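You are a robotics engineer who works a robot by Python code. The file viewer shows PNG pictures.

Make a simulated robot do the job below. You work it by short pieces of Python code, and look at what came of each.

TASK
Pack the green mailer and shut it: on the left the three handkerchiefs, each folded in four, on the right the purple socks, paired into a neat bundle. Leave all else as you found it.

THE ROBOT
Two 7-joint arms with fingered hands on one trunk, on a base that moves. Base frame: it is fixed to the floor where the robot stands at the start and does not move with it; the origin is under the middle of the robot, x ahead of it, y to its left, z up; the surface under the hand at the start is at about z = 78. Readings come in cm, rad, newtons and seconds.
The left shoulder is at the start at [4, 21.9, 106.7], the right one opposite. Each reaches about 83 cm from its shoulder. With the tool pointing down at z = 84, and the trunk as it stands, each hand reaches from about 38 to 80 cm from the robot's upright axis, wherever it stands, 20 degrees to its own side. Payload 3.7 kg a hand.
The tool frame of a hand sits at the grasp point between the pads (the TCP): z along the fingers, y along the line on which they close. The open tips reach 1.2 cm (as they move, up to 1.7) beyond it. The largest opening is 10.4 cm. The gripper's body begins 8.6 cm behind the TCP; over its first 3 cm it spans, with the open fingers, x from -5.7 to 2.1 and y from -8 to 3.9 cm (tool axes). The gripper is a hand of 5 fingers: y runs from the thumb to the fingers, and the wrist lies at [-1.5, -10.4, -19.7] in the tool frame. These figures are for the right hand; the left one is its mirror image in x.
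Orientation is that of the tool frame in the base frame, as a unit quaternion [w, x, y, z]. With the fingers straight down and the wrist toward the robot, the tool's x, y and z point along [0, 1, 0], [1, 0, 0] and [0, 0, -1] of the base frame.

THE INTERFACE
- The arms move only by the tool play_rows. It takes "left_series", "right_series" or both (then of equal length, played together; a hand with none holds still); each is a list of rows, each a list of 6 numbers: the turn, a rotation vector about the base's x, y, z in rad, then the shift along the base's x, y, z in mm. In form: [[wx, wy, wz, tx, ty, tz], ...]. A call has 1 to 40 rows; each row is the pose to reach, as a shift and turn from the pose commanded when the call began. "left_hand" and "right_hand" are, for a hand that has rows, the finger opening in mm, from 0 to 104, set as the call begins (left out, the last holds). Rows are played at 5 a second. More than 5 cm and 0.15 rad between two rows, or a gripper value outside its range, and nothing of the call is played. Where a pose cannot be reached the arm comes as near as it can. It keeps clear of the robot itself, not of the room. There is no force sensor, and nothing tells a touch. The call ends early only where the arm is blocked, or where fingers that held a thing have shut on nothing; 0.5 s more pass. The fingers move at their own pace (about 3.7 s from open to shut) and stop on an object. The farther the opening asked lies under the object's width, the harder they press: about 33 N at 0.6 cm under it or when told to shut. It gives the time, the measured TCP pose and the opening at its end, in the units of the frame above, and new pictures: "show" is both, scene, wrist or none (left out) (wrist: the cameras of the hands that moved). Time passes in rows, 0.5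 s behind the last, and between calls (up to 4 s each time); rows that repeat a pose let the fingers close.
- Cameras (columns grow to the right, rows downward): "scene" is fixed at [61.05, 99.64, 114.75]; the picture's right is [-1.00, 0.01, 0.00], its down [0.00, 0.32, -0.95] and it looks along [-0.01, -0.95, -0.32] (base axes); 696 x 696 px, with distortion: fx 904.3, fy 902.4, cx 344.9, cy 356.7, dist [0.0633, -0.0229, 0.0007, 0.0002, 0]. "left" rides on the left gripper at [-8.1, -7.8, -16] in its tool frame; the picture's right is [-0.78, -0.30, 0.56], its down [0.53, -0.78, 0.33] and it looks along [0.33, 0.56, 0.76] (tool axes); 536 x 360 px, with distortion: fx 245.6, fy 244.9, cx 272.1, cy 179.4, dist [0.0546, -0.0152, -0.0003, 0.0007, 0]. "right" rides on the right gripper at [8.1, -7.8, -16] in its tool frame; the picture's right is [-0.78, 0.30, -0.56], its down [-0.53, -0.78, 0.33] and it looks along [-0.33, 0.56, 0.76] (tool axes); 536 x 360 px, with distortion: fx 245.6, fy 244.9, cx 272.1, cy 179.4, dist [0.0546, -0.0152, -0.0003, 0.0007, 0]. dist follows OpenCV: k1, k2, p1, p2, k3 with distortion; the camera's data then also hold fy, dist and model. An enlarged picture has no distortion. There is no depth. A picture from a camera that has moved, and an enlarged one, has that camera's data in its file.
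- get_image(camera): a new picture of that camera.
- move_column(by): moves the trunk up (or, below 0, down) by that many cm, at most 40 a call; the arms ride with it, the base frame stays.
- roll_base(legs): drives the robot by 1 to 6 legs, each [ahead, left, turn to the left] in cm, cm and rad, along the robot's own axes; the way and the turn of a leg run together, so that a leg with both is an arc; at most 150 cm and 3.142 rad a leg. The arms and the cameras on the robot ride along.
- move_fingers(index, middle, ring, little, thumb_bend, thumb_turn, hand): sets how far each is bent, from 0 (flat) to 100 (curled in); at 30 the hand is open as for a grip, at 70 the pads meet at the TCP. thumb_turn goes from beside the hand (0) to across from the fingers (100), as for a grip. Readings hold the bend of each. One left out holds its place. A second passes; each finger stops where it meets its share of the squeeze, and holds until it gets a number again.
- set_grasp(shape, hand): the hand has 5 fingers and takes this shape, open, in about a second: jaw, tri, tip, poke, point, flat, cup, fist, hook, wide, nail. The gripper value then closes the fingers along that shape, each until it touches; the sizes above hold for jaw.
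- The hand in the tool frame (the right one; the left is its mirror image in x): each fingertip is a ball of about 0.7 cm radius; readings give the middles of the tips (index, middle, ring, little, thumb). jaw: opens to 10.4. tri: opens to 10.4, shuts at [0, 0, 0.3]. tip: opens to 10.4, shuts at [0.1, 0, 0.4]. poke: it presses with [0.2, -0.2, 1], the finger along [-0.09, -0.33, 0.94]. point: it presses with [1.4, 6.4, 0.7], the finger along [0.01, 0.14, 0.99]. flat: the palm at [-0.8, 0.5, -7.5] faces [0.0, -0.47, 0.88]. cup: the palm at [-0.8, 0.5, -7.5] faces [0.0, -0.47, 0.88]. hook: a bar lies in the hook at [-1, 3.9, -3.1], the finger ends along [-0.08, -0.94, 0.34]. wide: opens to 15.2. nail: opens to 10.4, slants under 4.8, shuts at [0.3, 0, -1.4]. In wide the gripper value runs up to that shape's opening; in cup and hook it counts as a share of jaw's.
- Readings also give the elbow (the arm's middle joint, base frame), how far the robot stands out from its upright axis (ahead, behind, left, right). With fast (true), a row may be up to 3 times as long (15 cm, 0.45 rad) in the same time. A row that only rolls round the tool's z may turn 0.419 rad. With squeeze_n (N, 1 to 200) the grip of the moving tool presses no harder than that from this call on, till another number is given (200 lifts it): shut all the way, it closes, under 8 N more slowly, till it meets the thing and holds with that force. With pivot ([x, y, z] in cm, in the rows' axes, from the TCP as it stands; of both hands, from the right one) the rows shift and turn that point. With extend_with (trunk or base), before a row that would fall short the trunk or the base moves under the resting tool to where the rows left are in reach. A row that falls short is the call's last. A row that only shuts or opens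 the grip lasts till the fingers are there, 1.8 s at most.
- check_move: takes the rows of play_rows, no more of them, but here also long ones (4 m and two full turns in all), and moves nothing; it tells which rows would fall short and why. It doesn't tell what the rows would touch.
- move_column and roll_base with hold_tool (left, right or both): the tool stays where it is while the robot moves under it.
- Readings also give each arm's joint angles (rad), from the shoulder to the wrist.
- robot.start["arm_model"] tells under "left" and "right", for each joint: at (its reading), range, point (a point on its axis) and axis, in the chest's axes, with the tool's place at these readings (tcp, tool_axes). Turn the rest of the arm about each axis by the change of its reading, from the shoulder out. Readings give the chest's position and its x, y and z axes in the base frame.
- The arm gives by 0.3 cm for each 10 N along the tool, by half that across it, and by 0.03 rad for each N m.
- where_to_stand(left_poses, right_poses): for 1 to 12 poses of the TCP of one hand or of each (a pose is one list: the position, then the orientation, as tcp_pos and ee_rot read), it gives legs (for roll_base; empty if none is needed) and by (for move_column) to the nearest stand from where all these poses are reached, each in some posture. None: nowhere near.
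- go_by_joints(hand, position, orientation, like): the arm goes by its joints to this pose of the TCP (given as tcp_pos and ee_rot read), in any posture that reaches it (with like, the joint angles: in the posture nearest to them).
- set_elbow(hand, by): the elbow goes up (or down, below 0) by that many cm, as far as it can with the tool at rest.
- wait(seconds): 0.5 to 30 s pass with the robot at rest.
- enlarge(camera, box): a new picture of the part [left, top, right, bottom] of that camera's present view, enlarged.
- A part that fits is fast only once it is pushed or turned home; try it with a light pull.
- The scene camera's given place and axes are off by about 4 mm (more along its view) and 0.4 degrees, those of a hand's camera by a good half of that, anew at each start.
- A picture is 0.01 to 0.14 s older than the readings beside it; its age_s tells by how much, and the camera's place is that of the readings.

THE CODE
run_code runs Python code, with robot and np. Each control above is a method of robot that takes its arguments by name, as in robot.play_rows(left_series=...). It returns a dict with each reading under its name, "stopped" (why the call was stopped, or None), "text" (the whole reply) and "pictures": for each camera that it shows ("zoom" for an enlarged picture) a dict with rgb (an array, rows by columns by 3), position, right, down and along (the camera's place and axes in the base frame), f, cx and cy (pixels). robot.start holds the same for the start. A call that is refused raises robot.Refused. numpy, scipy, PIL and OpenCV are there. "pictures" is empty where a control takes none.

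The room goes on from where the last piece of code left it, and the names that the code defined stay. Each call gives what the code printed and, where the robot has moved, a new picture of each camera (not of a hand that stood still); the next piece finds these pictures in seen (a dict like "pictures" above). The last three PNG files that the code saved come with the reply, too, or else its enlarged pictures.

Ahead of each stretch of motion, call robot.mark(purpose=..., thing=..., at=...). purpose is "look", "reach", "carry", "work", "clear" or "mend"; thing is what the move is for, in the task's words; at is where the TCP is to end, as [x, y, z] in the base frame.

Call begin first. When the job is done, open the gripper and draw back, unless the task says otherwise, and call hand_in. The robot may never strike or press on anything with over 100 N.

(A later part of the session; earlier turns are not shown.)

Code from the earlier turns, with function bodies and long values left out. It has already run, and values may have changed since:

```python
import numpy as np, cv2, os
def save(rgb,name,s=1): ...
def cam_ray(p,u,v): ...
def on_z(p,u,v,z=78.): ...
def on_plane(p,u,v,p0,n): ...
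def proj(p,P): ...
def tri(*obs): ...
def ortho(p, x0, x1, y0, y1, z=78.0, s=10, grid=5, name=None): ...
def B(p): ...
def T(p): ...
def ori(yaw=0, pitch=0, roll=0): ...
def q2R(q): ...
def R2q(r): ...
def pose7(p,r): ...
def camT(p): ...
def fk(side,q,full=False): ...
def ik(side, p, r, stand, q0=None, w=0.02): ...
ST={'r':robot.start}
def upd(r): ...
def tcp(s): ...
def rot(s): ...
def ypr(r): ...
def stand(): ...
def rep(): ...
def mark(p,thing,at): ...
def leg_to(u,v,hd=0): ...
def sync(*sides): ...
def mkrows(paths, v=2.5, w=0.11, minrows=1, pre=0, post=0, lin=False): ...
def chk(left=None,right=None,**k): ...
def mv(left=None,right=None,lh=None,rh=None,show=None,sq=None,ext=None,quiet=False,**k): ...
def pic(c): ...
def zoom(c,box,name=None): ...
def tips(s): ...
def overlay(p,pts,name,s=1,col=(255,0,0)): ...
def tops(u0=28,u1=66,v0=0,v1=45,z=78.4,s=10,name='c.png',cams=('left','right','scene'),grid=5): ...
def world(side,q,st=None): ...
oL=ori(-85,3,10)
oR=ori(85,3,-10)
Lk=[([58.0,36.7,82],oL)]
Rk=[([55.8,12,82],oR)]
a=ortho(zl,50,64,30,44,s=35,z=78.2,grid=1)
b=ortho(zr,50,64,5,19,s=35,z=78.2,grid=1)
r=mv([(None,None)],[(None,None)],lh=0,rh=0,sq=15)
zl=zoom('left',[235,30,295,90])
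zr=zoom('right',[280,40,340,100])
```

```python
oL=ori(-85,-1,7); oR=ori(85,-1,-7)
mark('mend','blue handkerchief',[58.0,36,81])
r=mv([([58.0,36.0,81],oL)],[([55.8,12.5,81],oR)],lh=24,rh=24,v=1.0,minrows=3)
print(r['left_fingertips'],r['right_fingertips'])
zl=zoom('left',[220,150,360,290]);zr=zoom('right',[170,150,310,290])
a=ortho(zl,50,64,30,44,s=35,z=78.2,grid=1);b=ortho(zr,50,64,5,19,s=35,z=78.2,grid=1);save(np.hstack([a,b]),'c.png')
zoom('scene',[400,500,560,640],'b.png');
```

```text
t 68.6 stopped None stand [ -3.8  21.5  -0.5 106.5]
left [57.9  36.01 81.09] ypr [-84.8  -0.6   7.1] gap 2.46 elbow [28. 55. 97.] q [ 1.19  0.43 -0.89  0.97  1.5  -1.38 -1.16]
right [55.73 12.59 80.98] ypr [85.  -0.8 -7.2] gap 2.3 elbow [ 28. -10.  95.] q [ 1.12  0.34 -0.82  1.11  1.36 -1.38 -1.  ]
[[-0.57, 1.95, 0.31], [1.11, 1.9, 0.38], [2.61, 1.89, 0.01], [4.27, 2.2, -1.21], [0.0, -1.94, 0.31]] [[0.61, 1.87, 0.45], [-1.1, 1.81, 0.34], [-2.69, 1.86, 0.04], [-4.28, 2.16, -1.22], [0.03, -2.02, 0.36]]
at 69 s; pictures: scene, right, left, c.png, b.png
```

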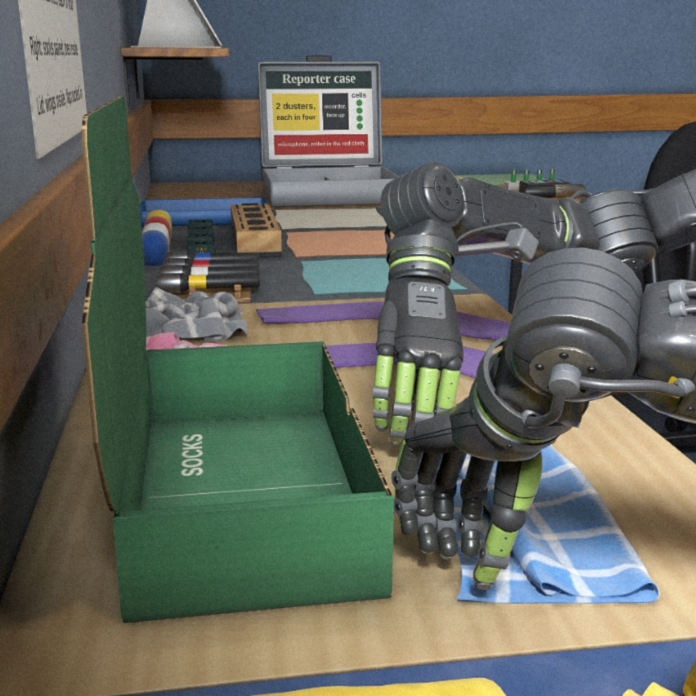

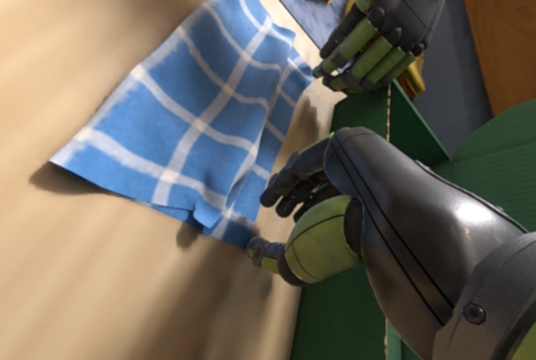

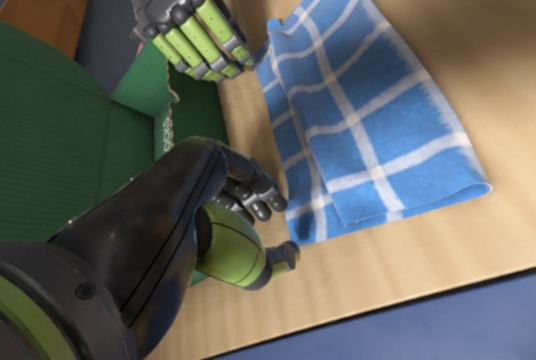

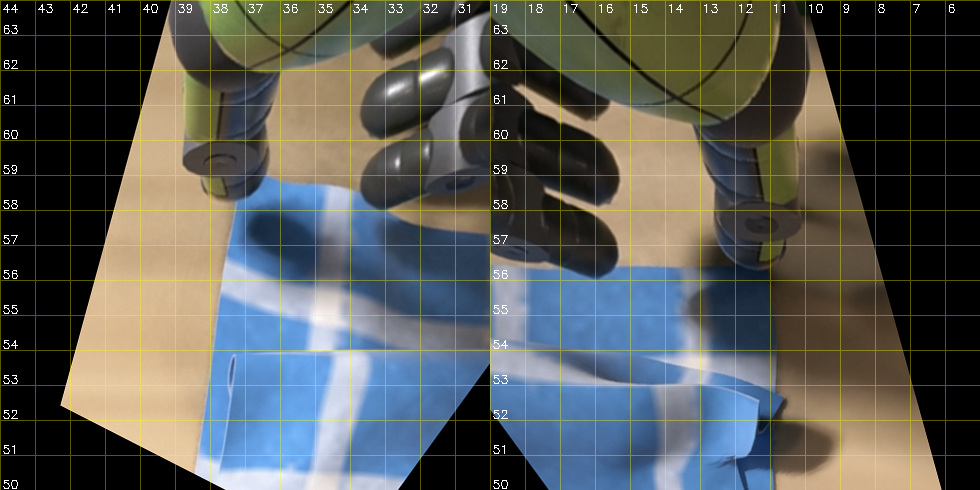

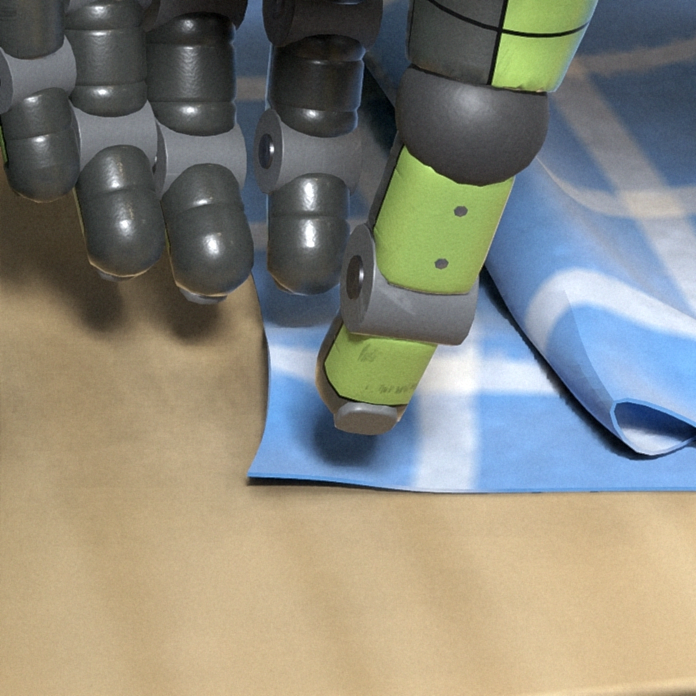

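```python
oL=ori(-85,-1.3,10); oR=ori(85,-1.3,-10)
r=mv([([57.9,35.05,80],oL),([57.9,35.05,79.0],oL)],[([55.8,13.1,80],oR),([55.8,13.1,79.0],oR)],v=1.2)
zl=zoom('left',[230,170,350,280]);zr=zoom('right',[190,170,310,280]); save(np.hstack([zl['rgb'],zr['rgb']]),'a.png')
r=mv([([57.8,33.9,79.0],None)],[([55.8,14.25,79.0],None)],lh=0,rh=0,sq=15,minrows=3,post=2)
zl=zoom('left',[230,170,350,280]);zr=zoom('right',[190,170,310,280]); save(np.hstack([zl['rgb'],zr['rgb']]),'b.png')
zoom('scene',[400,500,560,640],'c.png');print(ST['r']['left_fingertips'],ST['r']['right_fingertips'])
```

```text
t 69.7 stopped None stand [ -3.8  21.5  -0.5 106.6]
left [57.76 35.07 79.45] ypr [-84.8  -0.8  10.1] gap 2.5 elbow [27. 55. 95.] q [ 1.14  0.44 -0.9   1.04  1.47 -1.3  -1.15]
right [55.75 13.18 79.45] ypr [ 85.   -0.9 -10.3] gap 2.32 elbow [ 27. -10.  93.] q [ 1.07  0.35 -0.83  1.16  1.32 -1.32 -1.  ]
t 71.2 stopped None stand [ -3.8  21.5  -0.5 106.5]
left [57.81 33.88 79.47] ypr [-84.8  -0.7  10. ] gap 0.0 elbow [28. 55. 95.] q [ 1.14  0.42 -0.9   1.04  1.46 -1.3  -1.13]
right [55.86 14.37 79.46] ypr [ 84.9  -0.8 -10.4] gap 0.0 elbow [28. -9. 93.] q [ 1.08  0.32 -0.84  1.15  1.31 -1.31 -0.99]
[[-0.6, 0.3, 0.45], [1.15, 0.12, 0.56], [2.8, 0.1, -0.04], [4.15, 0.09, -1.15], [0.1, -0.63, 0.37]] [[0.61, 0.39, 0.49], [-1.17, 0.2, 0.35], [-2.79, 0.01, -0.05], [-4.19, 0.29, -1.22], [0.04, -0.55, 0.42]]
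at 72 s; pictures: scene, right, left, a.png, b.png, c.png
```

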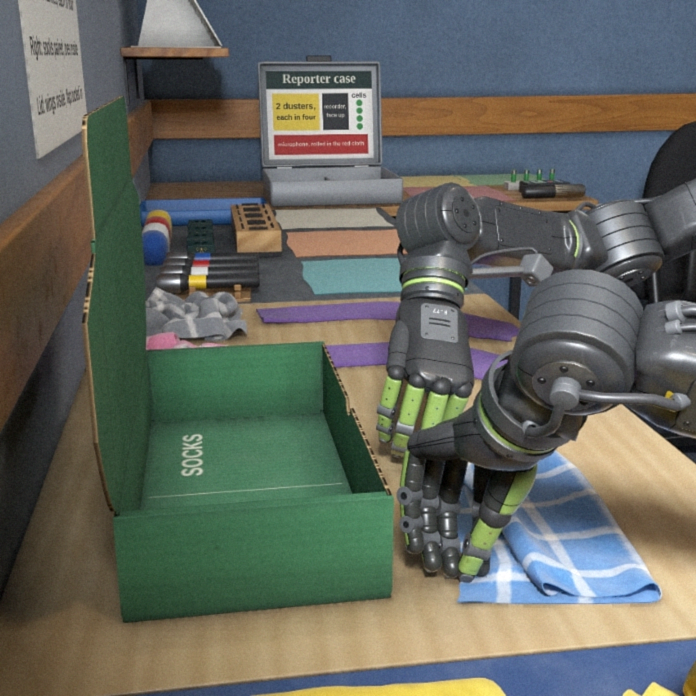

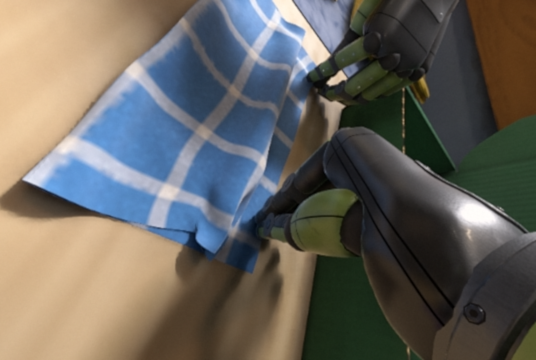

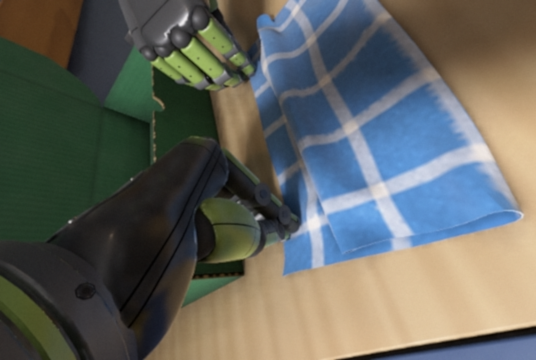

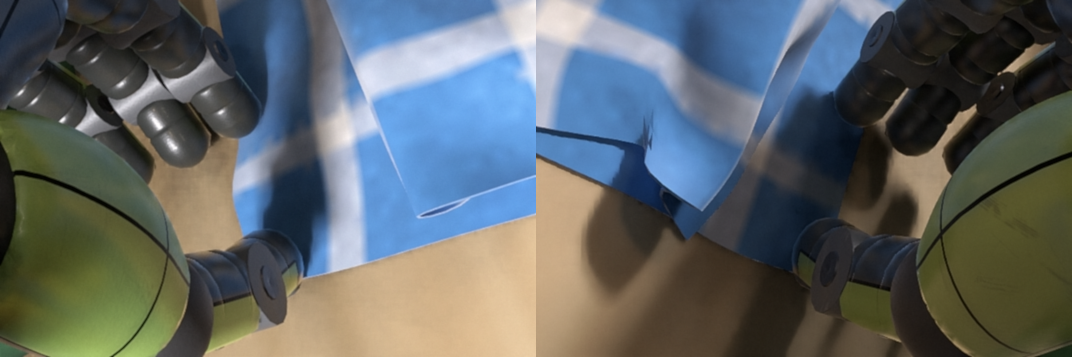

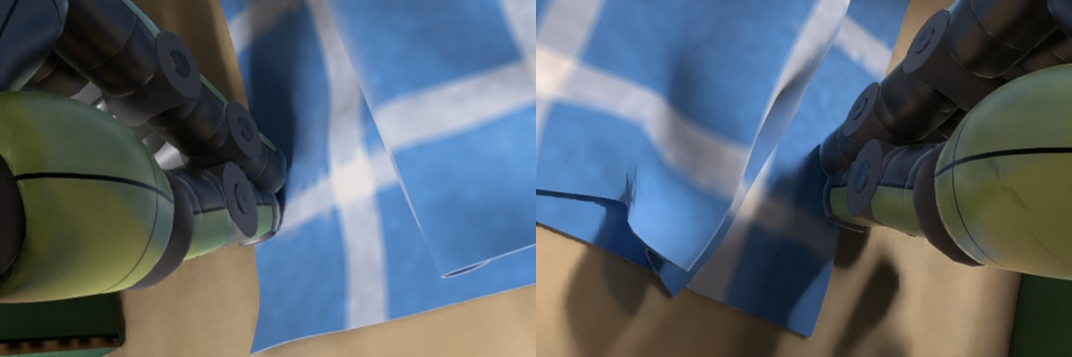

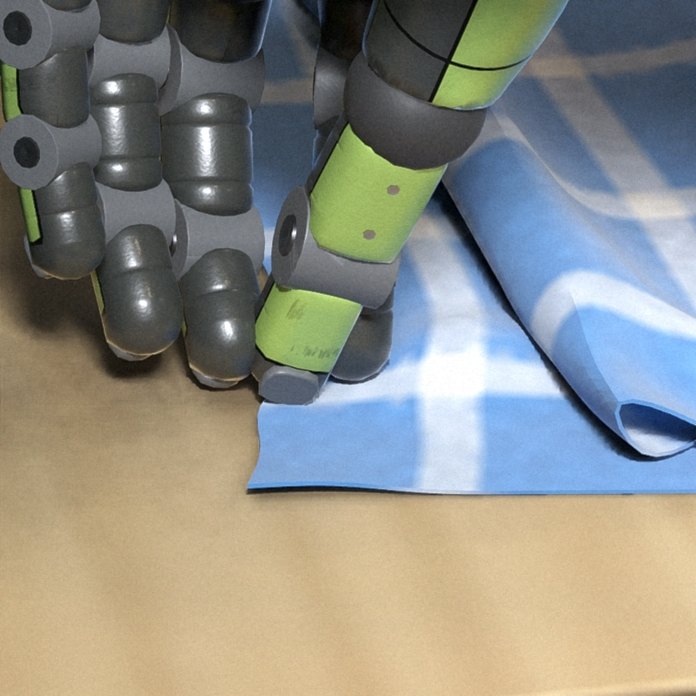

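```python
oL=ori(-85,0.8,10); oR=ori(85,0.8,-10)
r=mv([([57.8,34.3,80.3],oL),([57.8,35.0,80.3],oL),([57.8,35.0,78.7],oL)],[([55.7,13.9,80.3],oR),([55.7,13.15,80.3],oR),([55.7,13.15,78.7],oR)],lh=23,rh=23,v=0.7)
zl=zoom('left',[230,170,350,280]);zr=zoom('right',[190,170,310,280]); save(np.hstack([zl['rgb'],zr['rgb']]),'a.png')
r=mv([([57.7,34.0,78.7],None)],[([55.7,14.15,78.7],None)],lh=0,rh=0,sq=25,minrows=3,post=2)
zl=zoom('left',[230,170,350,280]);zr=zoom('right',[190,170,310,280]); save(np.hstack([zl['rgb'],zr['rgb']]),'b.png')
zoom('scene',[400,500,560,640],'c.png');print(ST['r']['left_fingertips'],ST['r']['right_fingertips'])
```

```text
!! left off by [-0.12  0.08  0.74] 0.006
!! right off by [-0.08  0.08  0.68] 0.014
t 73.6 stopped None stand [ -3.8  21.5  -0.4 106.6]
left [57.68 35.08 79.44] ypr [-84.7   0.9  10.2] gap 2.36 elbow [27. 55. 95.] q [ 1.12  0.44 -0.87  1.03  1.48 -1.3  -1.17]
right [55.62 13.23 79.38] ypr [ 85.    1.3 -10.6] gap 2.32 elbow [ 27. -10.  93.] q [ 1.05  0.36 -0.81  1.17  1.34 -1.3  -1.02]
!! left off by [-0.08 -0.06  0.72] 0.008
!! right off by [-0.    0.23  0.74] 0.014
t 75.1 stopped None stand [ -3.8  21.5  -0.5 106.5]
left [57.62 33.94 79.42] ypr [-84.9   1.2  10.1] gap 0.0 elbow [27. 55. 95.] q [ 1.12  0.43 -0.87  1.04  1.47 -1.29 -1.15]
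right [55.7  14.38 79.44] ypr [ 85.    1.5 -10.3] gap 0.0 elbow [ 27. -10.  93.] q [ 1.06  0.33 -0.81  1.15  1.33 -1.3  -1.01]
[[-0.61, 0.23, 0.43], [1.27, 0.29, 0.43], [2.72, 0.02, -0.02], [4.28, 0.08, -1.23], [0.3, -0.02, 0.27]] [[0.6, 0.35, 0.53], [-1.05, 0.0, 0.49], [-2.8, -0.11, 0.19], [-4.29, 0.19, -1.24], [-0.16, -0.82, 0.49]]
at 77 s; pictures: scene, a.png, b.png, c.png
```

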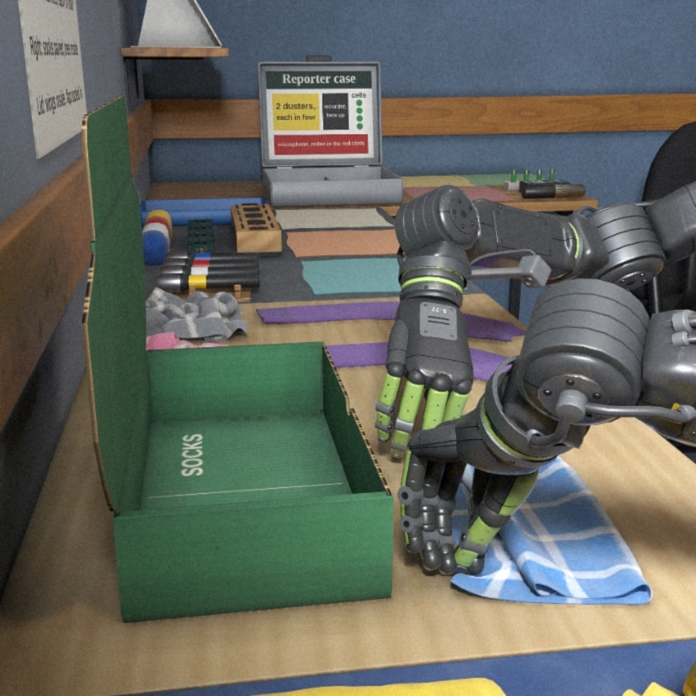

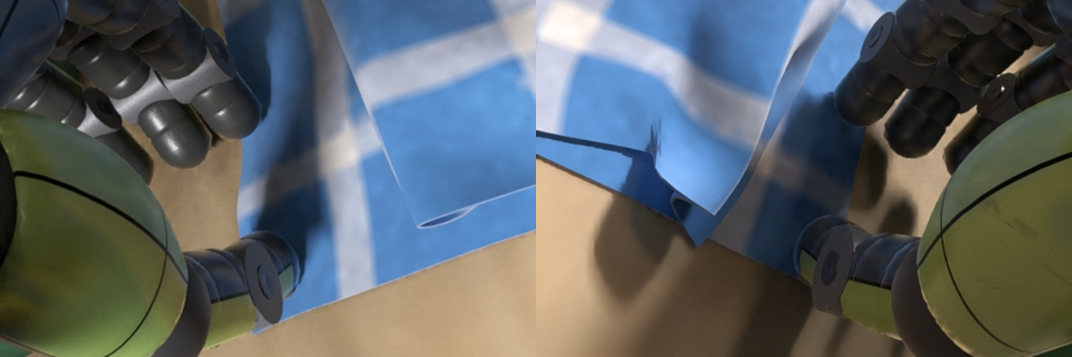

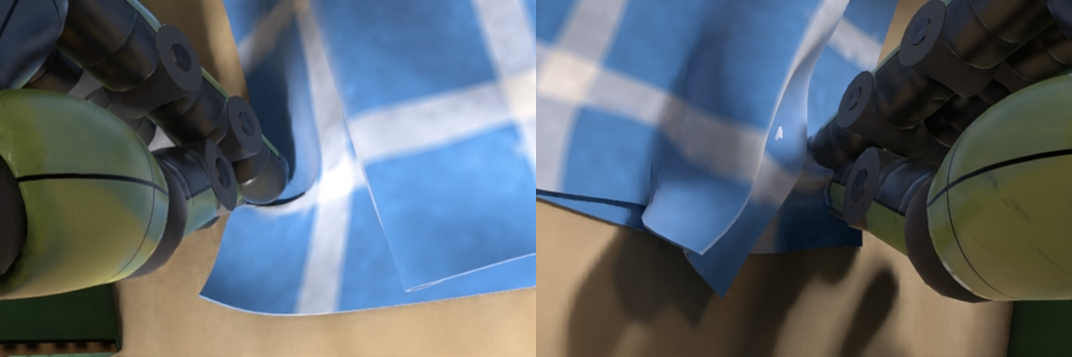

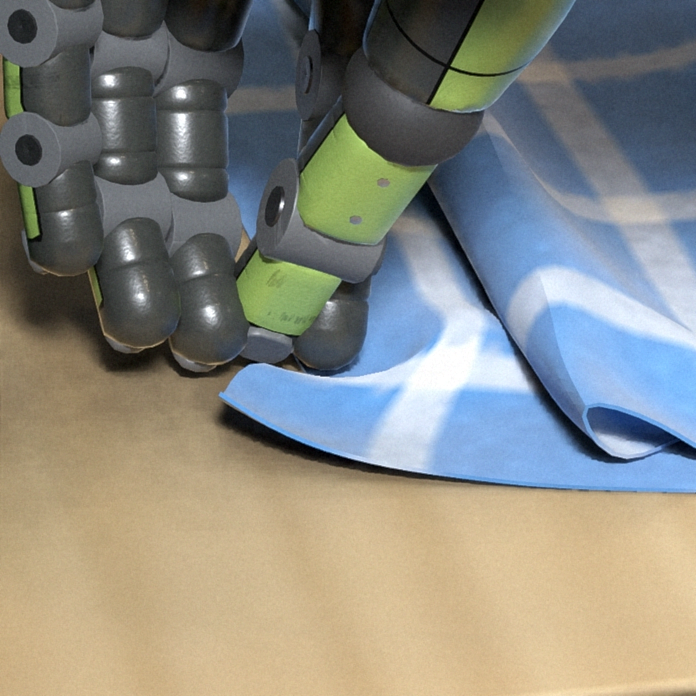

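```python
zl=zoom('left',[260,195,330,265],'a.png');zr=zoom('right',[215,190,290,265],'b.png')
zl=zoom('left',[220,30,290,100]);zr=zoom('right',[280,40,350,110]); save(np.hstack([zl['rgb'],zr['rgb']]),'c.png')
```

```text
at 81 s; pictures: a.png, b.png, c.png
```

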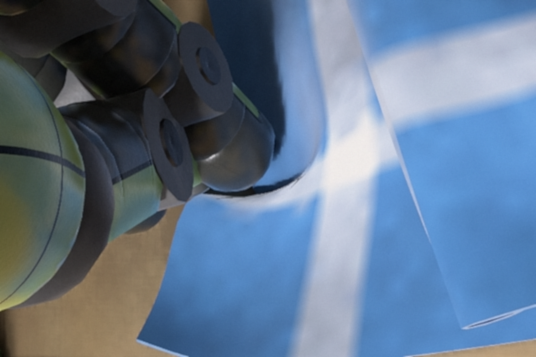

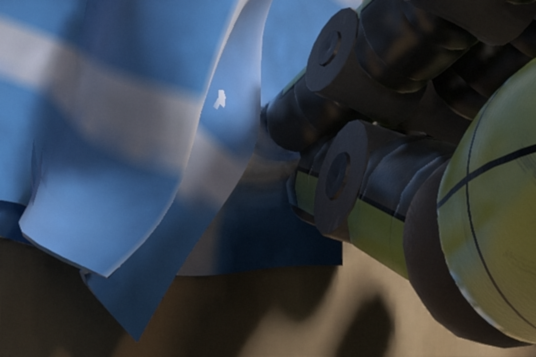

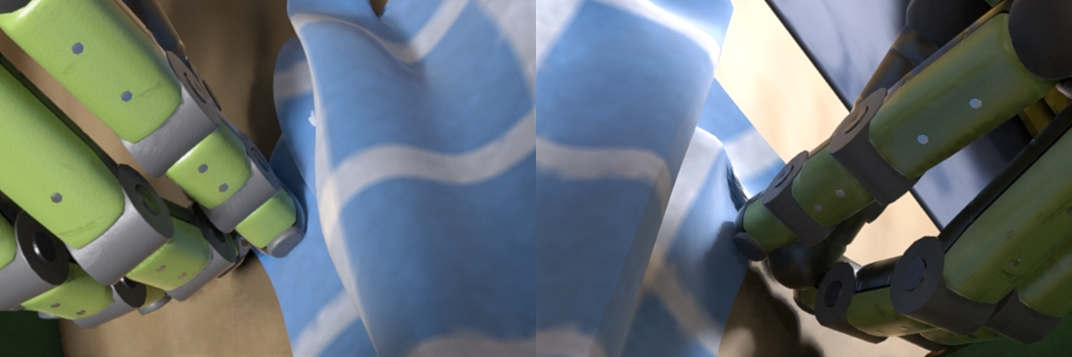

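```python
oL=ori(-85,0.5,3)
r=mv([([57.5,34.0,80.8],None),([57.2,35.0,81.3],oL)],[([55.7,14.15,79.5],None)],v=1.2,quiet=True)
r=mv([(None,None)],lh=23)
zl=zoom('left',[220,150,360,290],'a.png')
a=ortho(zl,50,64,30,44,s=45,z=78.4,grid=1,name='c.png')
zoom('scene',[400,500,560,640],'b.png');
```

```text
t 86.3 stopped None stand [ -3.8  21.5  -0.5 106.5]
left [57.07 35.09 81.42] ypr [-85.    0.5   2.8] gap 2.44 elbow [29. 54. 97.] q [ 1.2   0.39 -0.87  0.92  1.52 -1.44 -1.14]
right [55.68 14.23 79.51] ypr [85.   1.  -9.9] gap 0.0 elbow [ 27. -10.  93.] q [ 1.06  0.34 -0.82  1.16  1.33 -1.31 -1.  ]
at 86 s; pictures: scene, left, a.png, c.png, b.png
```

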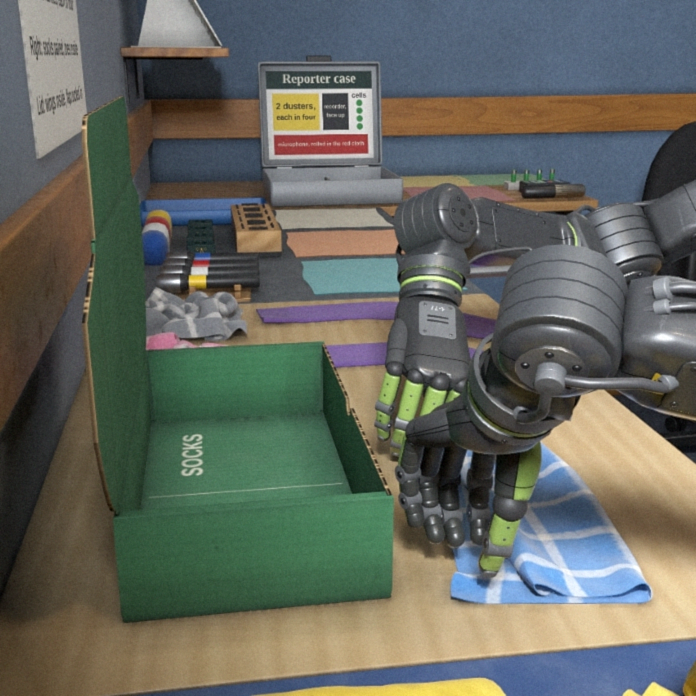

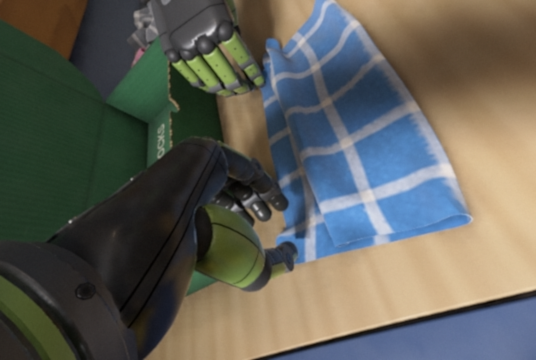

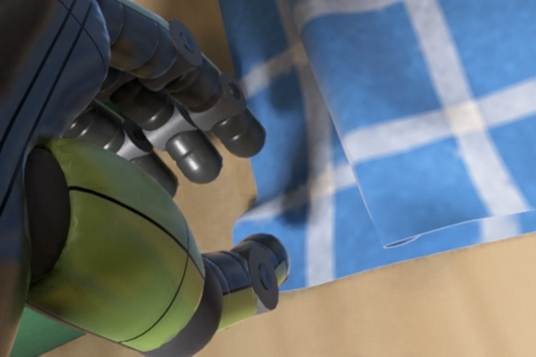

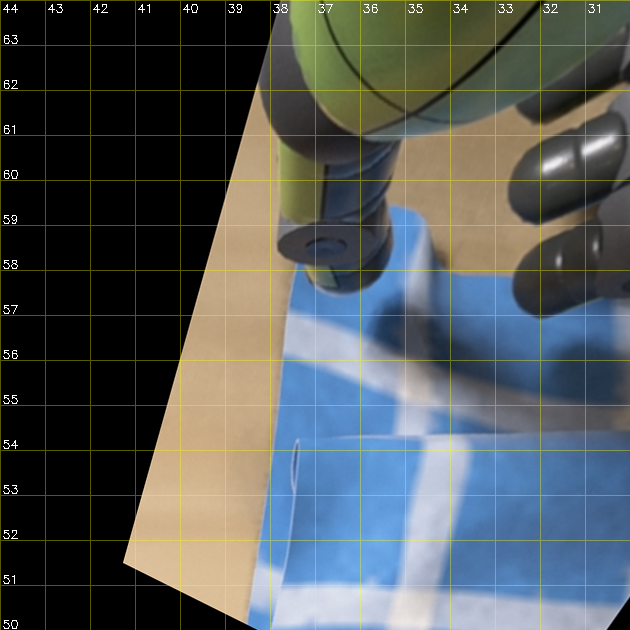

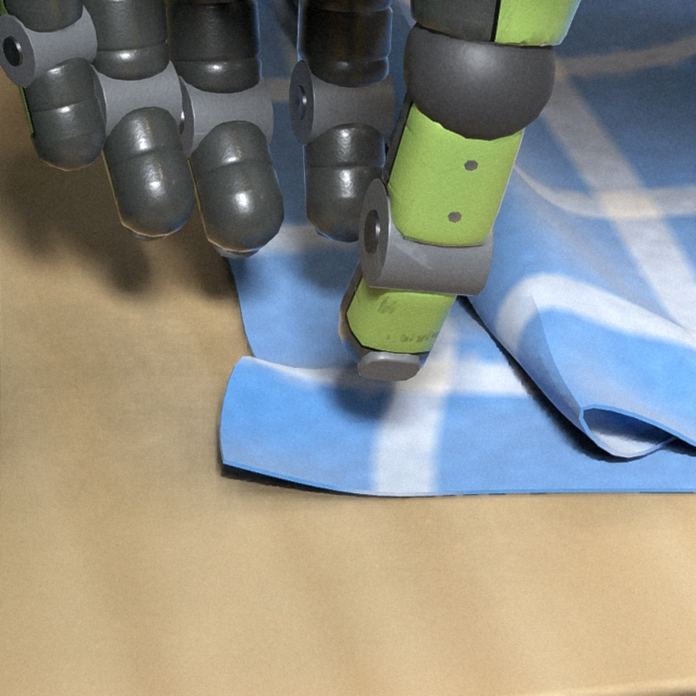

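```python
oL=ori(-85,0.0,2)
r=mv([([56.7,35.0,80],oL),([56.7,35.0,78.8],oL)],v=1.2)
r=mv([([56.6,34.3,78.8],None)],lh=0,sq=15,minrows=3,post=2)
zl=zoom('left',[250,180,350,270],'a.png')
zoom('scene',[400,500,560,640],'c.png');print(ST['r']['left_fingertips'],ST['r']['right_fingertips'])
```

```text
t 87.6 stopped None stand [ -3.8  21.5  -0.5 106.5]
left [56.66 34.98 79.33] ypr [-85.    0.2   2. ] gap 2.46 elbow [28. 54. 96.] q [ 1.17  0.39 -0.87  0.91  1.52 -1.42 -1.16]
right [55.61 14.22 79.52] ypr [ 85.2   1.1 -10. ] gap 0.0 elbow [ 27. -10.  93.] q [ 1.06  0.34 -0.82  1.16  1.33 -1.31 -1.  ]
!! left off by [-0.   -0.04  0.64] 0.004
t 89.1 stopped None stand [ -3.8  21.5  -0.5 106.6]
left [56.6  34.26 79.44] ypr [-84.9   0.1   2.2] gap 0.0 elbow [28. 54. 96.] q [ 1.18  0.39 -0.91  0.92  1.54 -1.4  -1.14]
right [55.6  14.17 79.52] ypr [ 85.   1. -10.] gap 0.0 elbow [ 27. -10.  93.] q [ 1.06  0.34 -0.82  1.16  1.33 -1.31 -1.  ]
[[-0.6, 0.47, 0.49], [1.08, 0.19, 0.49], [2.89, -0.02, 0.03], [4.34, 0.18, -1.21], [-0.04, -1.07, 0.36]] [[0.59, 0.3, 0.43], [-1.08, -0.13, 0.39], [-2.8, -0.11, 0.19], [-4.29, 0.19, -1.24], [-0.25, -0.27, 0.19]]
at 89 s; pictures: scene, left, a.png, c.png
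```

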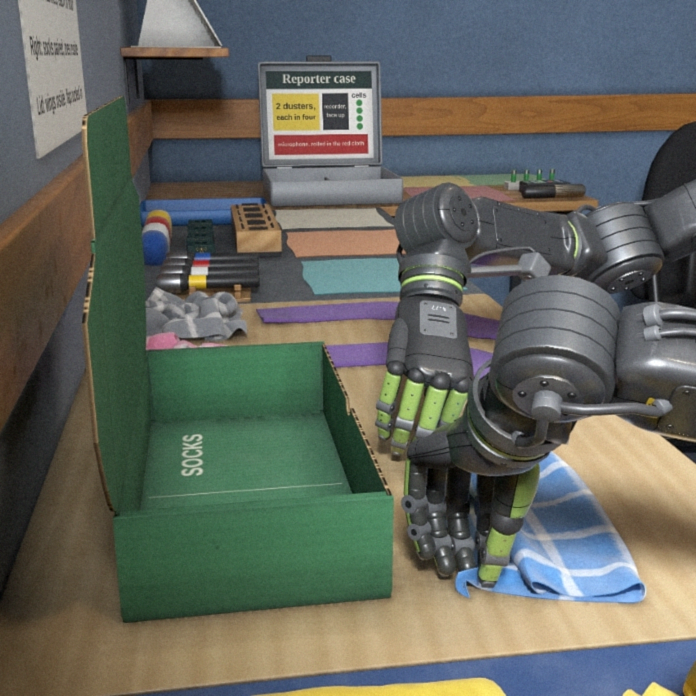

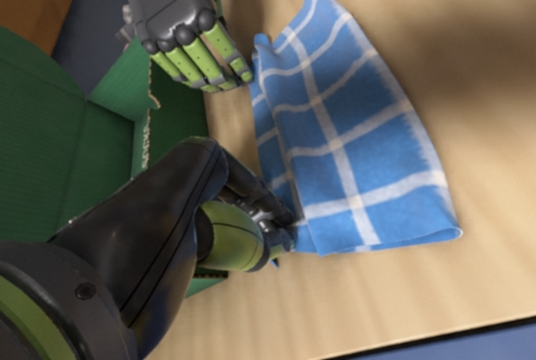

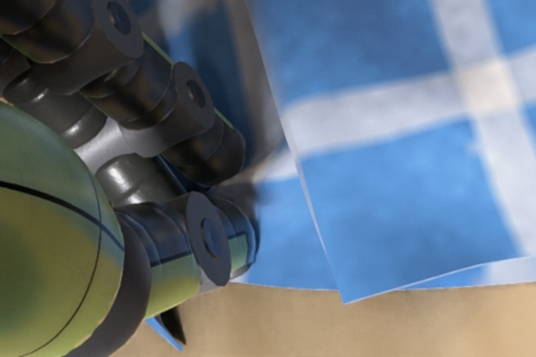

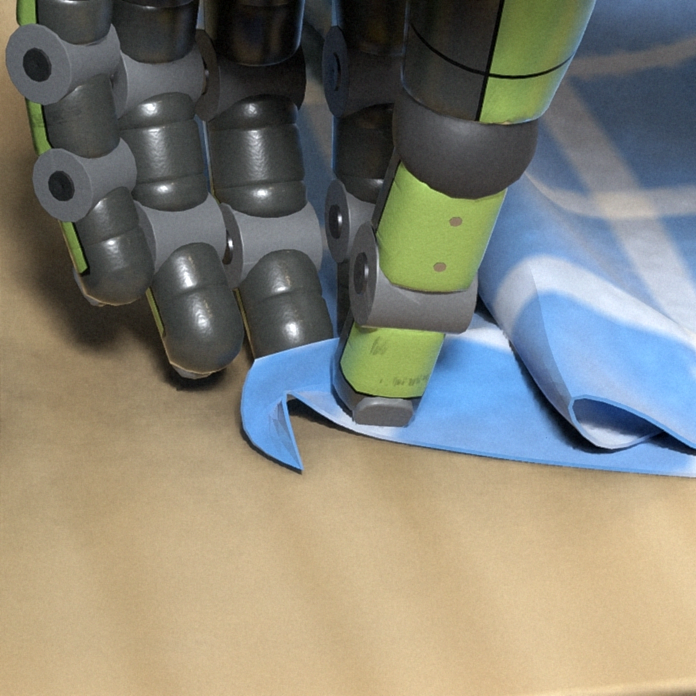

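```python
zr=zoom('right',[215,190,290,265],'b.png')
zl=zoom('left',[215,30,295,100],'c.png')
```

```text
at 89 s; pictures: b.png, c.png
```

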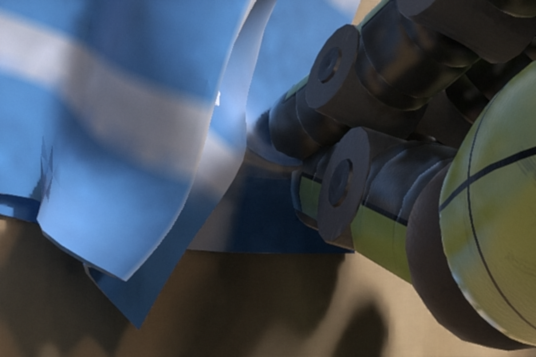

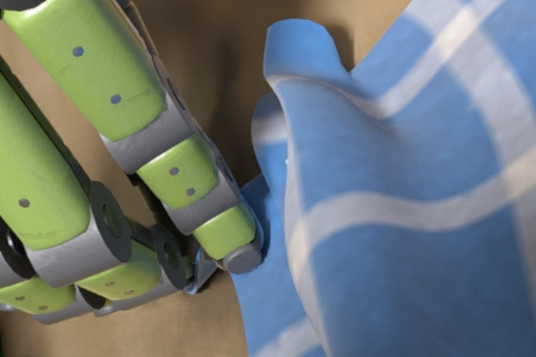

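```python
mark('mend','blue handkerchief',[52,34.6,107])
r=mv([([56,34.4,82],None),([54,34.6,86],ori(-80,0,8))],[([55.3,14.1,82],None),([53.5,14,86],ori(80,0,-8))],v=2.0,sq=12)
zoom('scene',[400,340,696,636],'c.png');
```

```text
t 90.7 stopped None stand [ -3.8  21.5  -0.5 106.6]
left [53.88 34.67 86.13] ypr [-80.2   0.1   8.1] gap 0.0 elbow [26. 58. 97.] q [ 1.16  0.55 -0.87  1.34  1.48 -1.38 -0.84]
right [53.43 14.08 86.05] ypr [80.2  0.4 -8.3] gap 0.0 elbow [ 28. -12.  95.] q [ 1.13  0.4  -0.82  1.35  1.33 -1.4  -0.74]
at 91 s; pictures: scene, right, left, c.png
```

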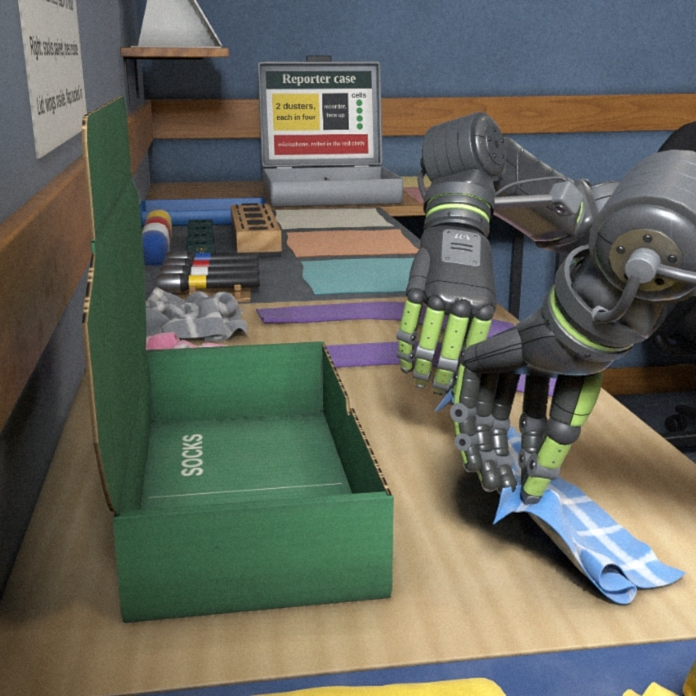

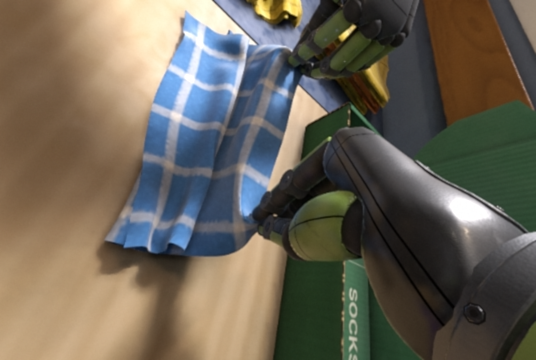

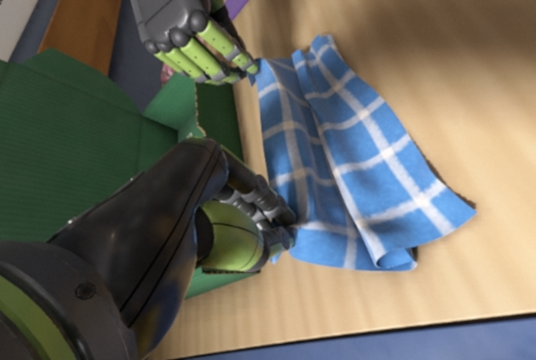

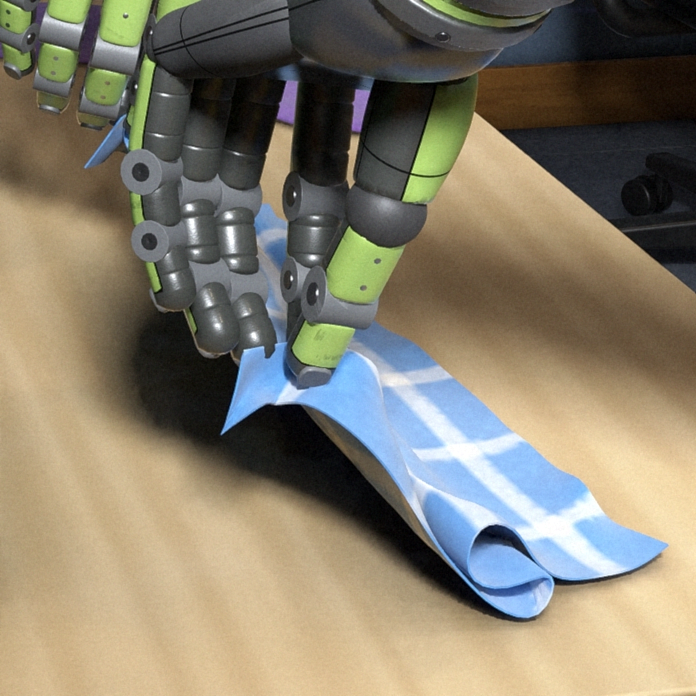

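```python
Lk=[([52,34.7,96],ori(-75,0,20)),([57,34.7,107.5],ori(-70,0,35))];Rk=[([52,13.9,96],ori(75,0,-20)),([57,13.9,107.5],ori(70,0,-35))]
chk(Lk,Rk)
r=mv(Lk,Rk,v=2.8,post=1)
zoom('scene',[330,100,696,640],'c.png');
```

```text
11 rows: every row is in reach
left fingertips at the last pose, as now bent (base frame): [[51.1, 42.2, 106.8], [52.5, 43.2, 107.9], [53.2, 43.9, 109.2], [53.7, 44.0, 111.1], [50.9, 43.7, 107.3]]
right fingertips at the last pose, as now bent (base frame): [[54.1, 22.8, 106.7], [55.4, 22.0, 107.8], [56.6, 21.7, 109.0], [57.1, 21.8, 111.0], [54.4, 22.0, 107.4]]
t 93.8 stopped None stand [ -3.8  21.5  -0.5 106.7]
left [ 56.9   34.75 107.63] ypr [-69.9   0.1  34.9] gap 0.0 elbow [ 28.  58. 106.] q [ 1.52  0.54 -0.85  1.52  1.2  -1.43 -0.58]
right [ 56.94  14.06 107.56] ypr [ 70.5   0.3 -34.9] gap 0.0 elbow [ 30. -11. 106.] q [ 1.49  0.36 -0.81  1.48  1.06 -1.48 -0.53]
at 95 s; pictures: scene, right, left, c.png
```

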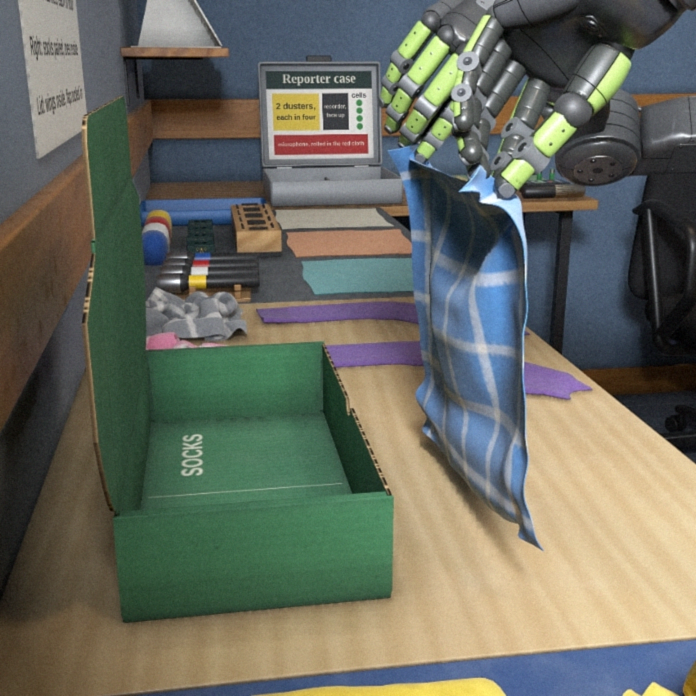

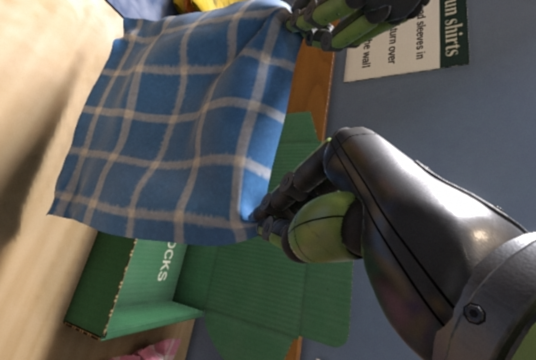

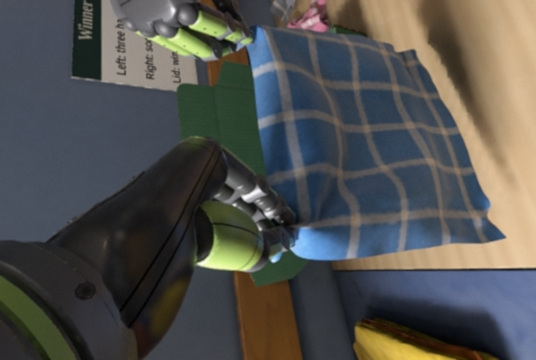

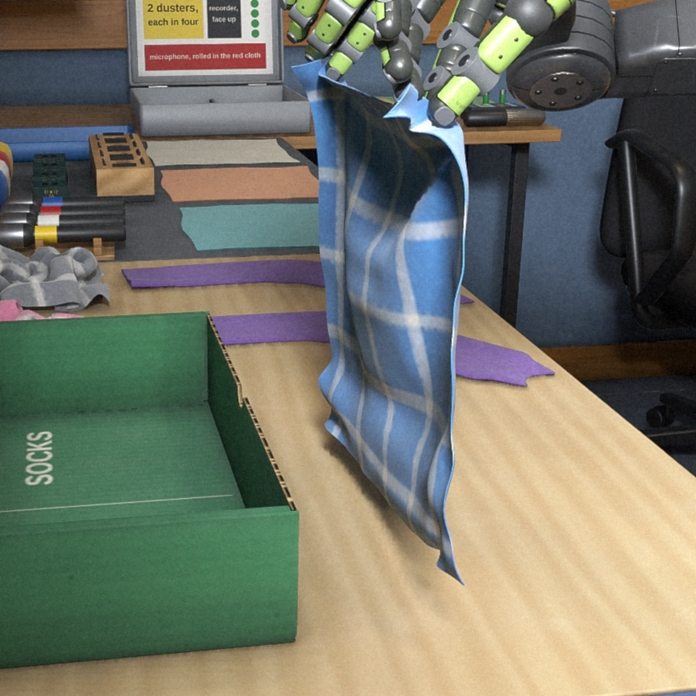

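```python
sc,L,Rr=[camT(seen[k]) for k in('scene','left','right')]
LID2=(sc,L,Rr)
print('LB',tri((sc,542,549),(L,507,238)),tri((sc,542,549),(Rr,124,19)),tri((L,507,238),(Rr,124,19)))
print('RB',tri((L,414,49),(Rr,49,213)),tri((sc,432,438),(Rr,49,213)))
zoom('scene',[400,400,560,560],'c.png');
```

```text
LB (array([53.91, 39.02, 83.4 ]), [0.2, 0.2]) (array([53.48, 38.6 , 82.99]), [0.04, 0.04]) (array([53.96, 38.94, 82.77]), [0.38, 0.38])
RB (array([55.52, 12.4 , 81.86]), [0.52, 0.52]) (array([55.  , 12.66, 80.25]), [0.68, 0.68])
at 97 s; pictures: c.png
```

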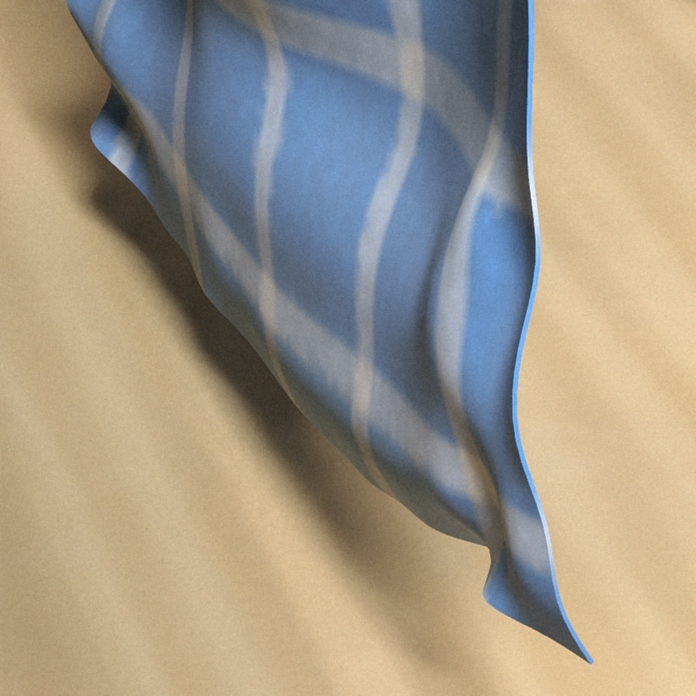

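```python
mark('mend','blue handkerchief',[43,34.6,91])
a,b=ori(-70,0,35),ori(70,0,-35)
Lk=[([61.5,34.7,103.8],a),([56,34.7,101.8],a),([50,34.7,98.3],a),([42.5,34.7,91.3],ori(-72,0,28))]
Rk=[([61.5,13.8,105.2],b),([56,13.8,103.2],b),([50,13.8,99.7],b),([42.5,13.8,92.7],ori(72,0,-28))]
r=mv(Lk,Rk,v=2.6)
z=zoom('scene',[400,300,696,620],'a.png'); tops();
```

```text
t 100.2 stopped None stand [ -3.8  21.5  -0.5 106.6]
left [42.37 34.74 91.43] ypr [-72.1  -0.   28.3] gap 0.0 elbow [20. 66. 98.] q [ 1.08  0.87 -0.87  2.2   1.12 -1.3  -0.25]
right [42.37 13.91 92.71] ypr [ 72.4   0.  -28.1] gap 0.0 elbow [ 24. -18.  95.] q [ 1.09  0.61 -0.85  2.15  1.   -1.47 -0.18]
at 101 s; pictures: scene, right, left, a.png, c.png
```

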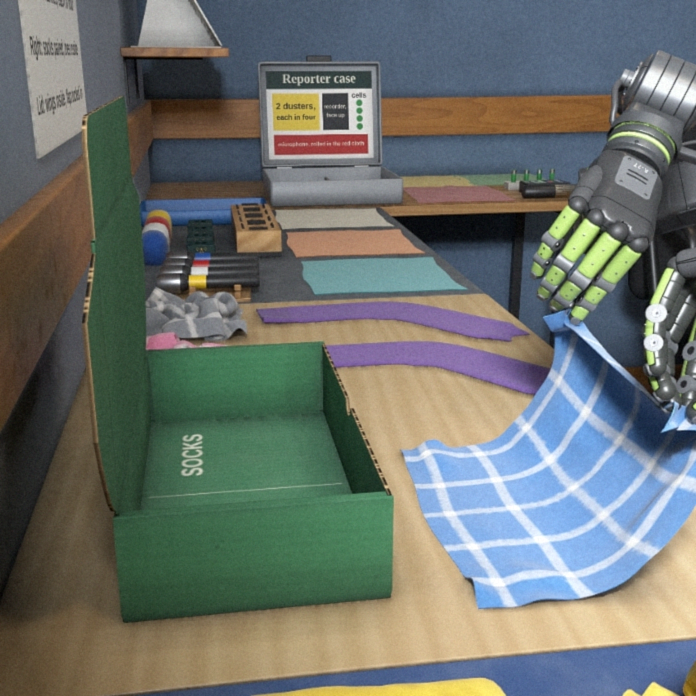

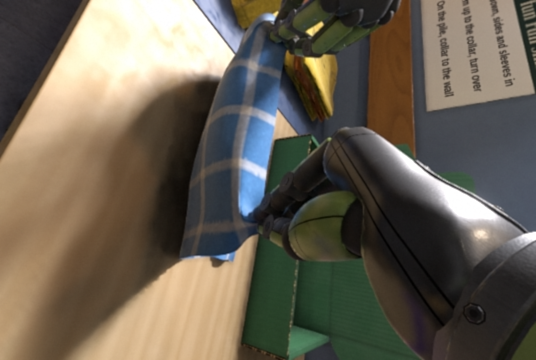

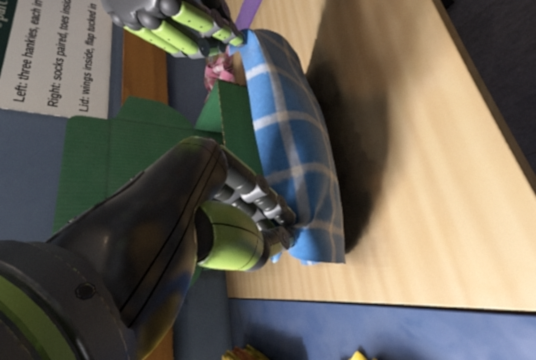

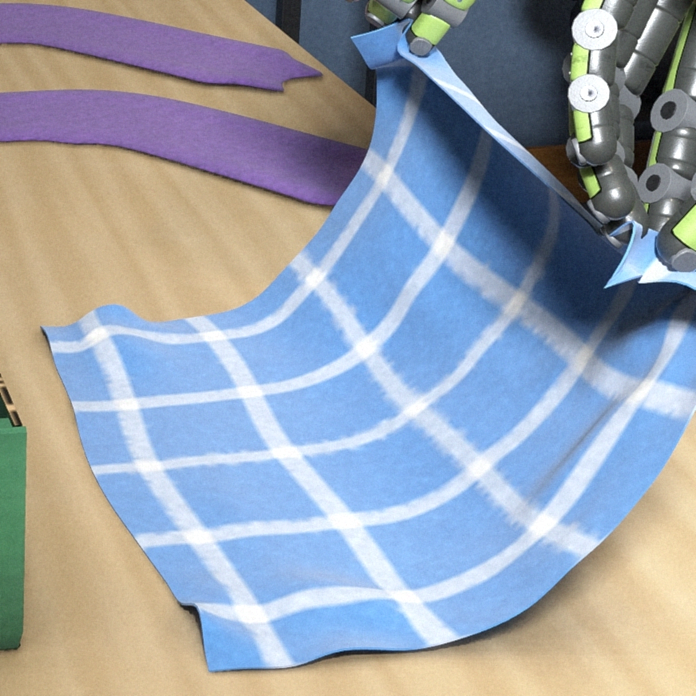

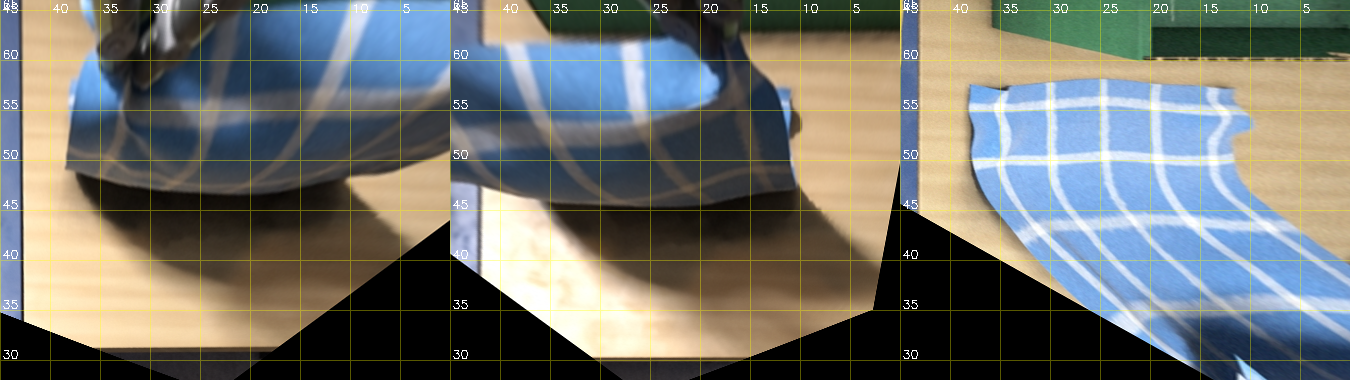

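```python
mark('work','blue handkerchief',[55.2,35,79.9])
a,b=ori(-80,0,15),ori(80,0,-15)
Lk=[([45,34.8,88.6],None),([50,34.9,84.2],a),([55.2,35,79.9],ori(-85,0,8))]
Rk=[([45,13.8,89.8],None),([50.5,13.8,84.9],b),([56.3,13.9,79.9],ori(85,0,-8))]
r=mv(Lk,Rk,v=2.0,quiet=True)
z=zoom('scene',[400,340,696,636],'a.png')
mark('clear','blue handkerchief',[53,36,87])
r=mv([([55.2,35.5,80.8],None),([53,36,87],None)],[([56.3,13.4,80.8],None),([54,12,87],None)],lh=25,rh=25,pre=1,v=2.0)
z=zoom('scene',[400,340,696,636],'b.png'); tops();
```

```text
t 106.7 stopped None stand [ -3.8  21.5  -0.5 106.6]
left [53.03 36.17 87.11] ypr [-85.1   0.2   7.9] gap 2.68 elbow [26. 60. 98.] q [ 1.2   0.6  -0.91  1.33  1.58 -1.4  -0.93]
right [53.96 12.08 87.  ] ypr [85.1  0.1 -8. ] gap 2.32 elbow [ 28. -12.  97.] q [ 1.18  0.42 -0.83  1.27  1.44 -1.44 -0.88]
at 107 s; pictures: scene, right, left, a.png, b.png, c.png
```

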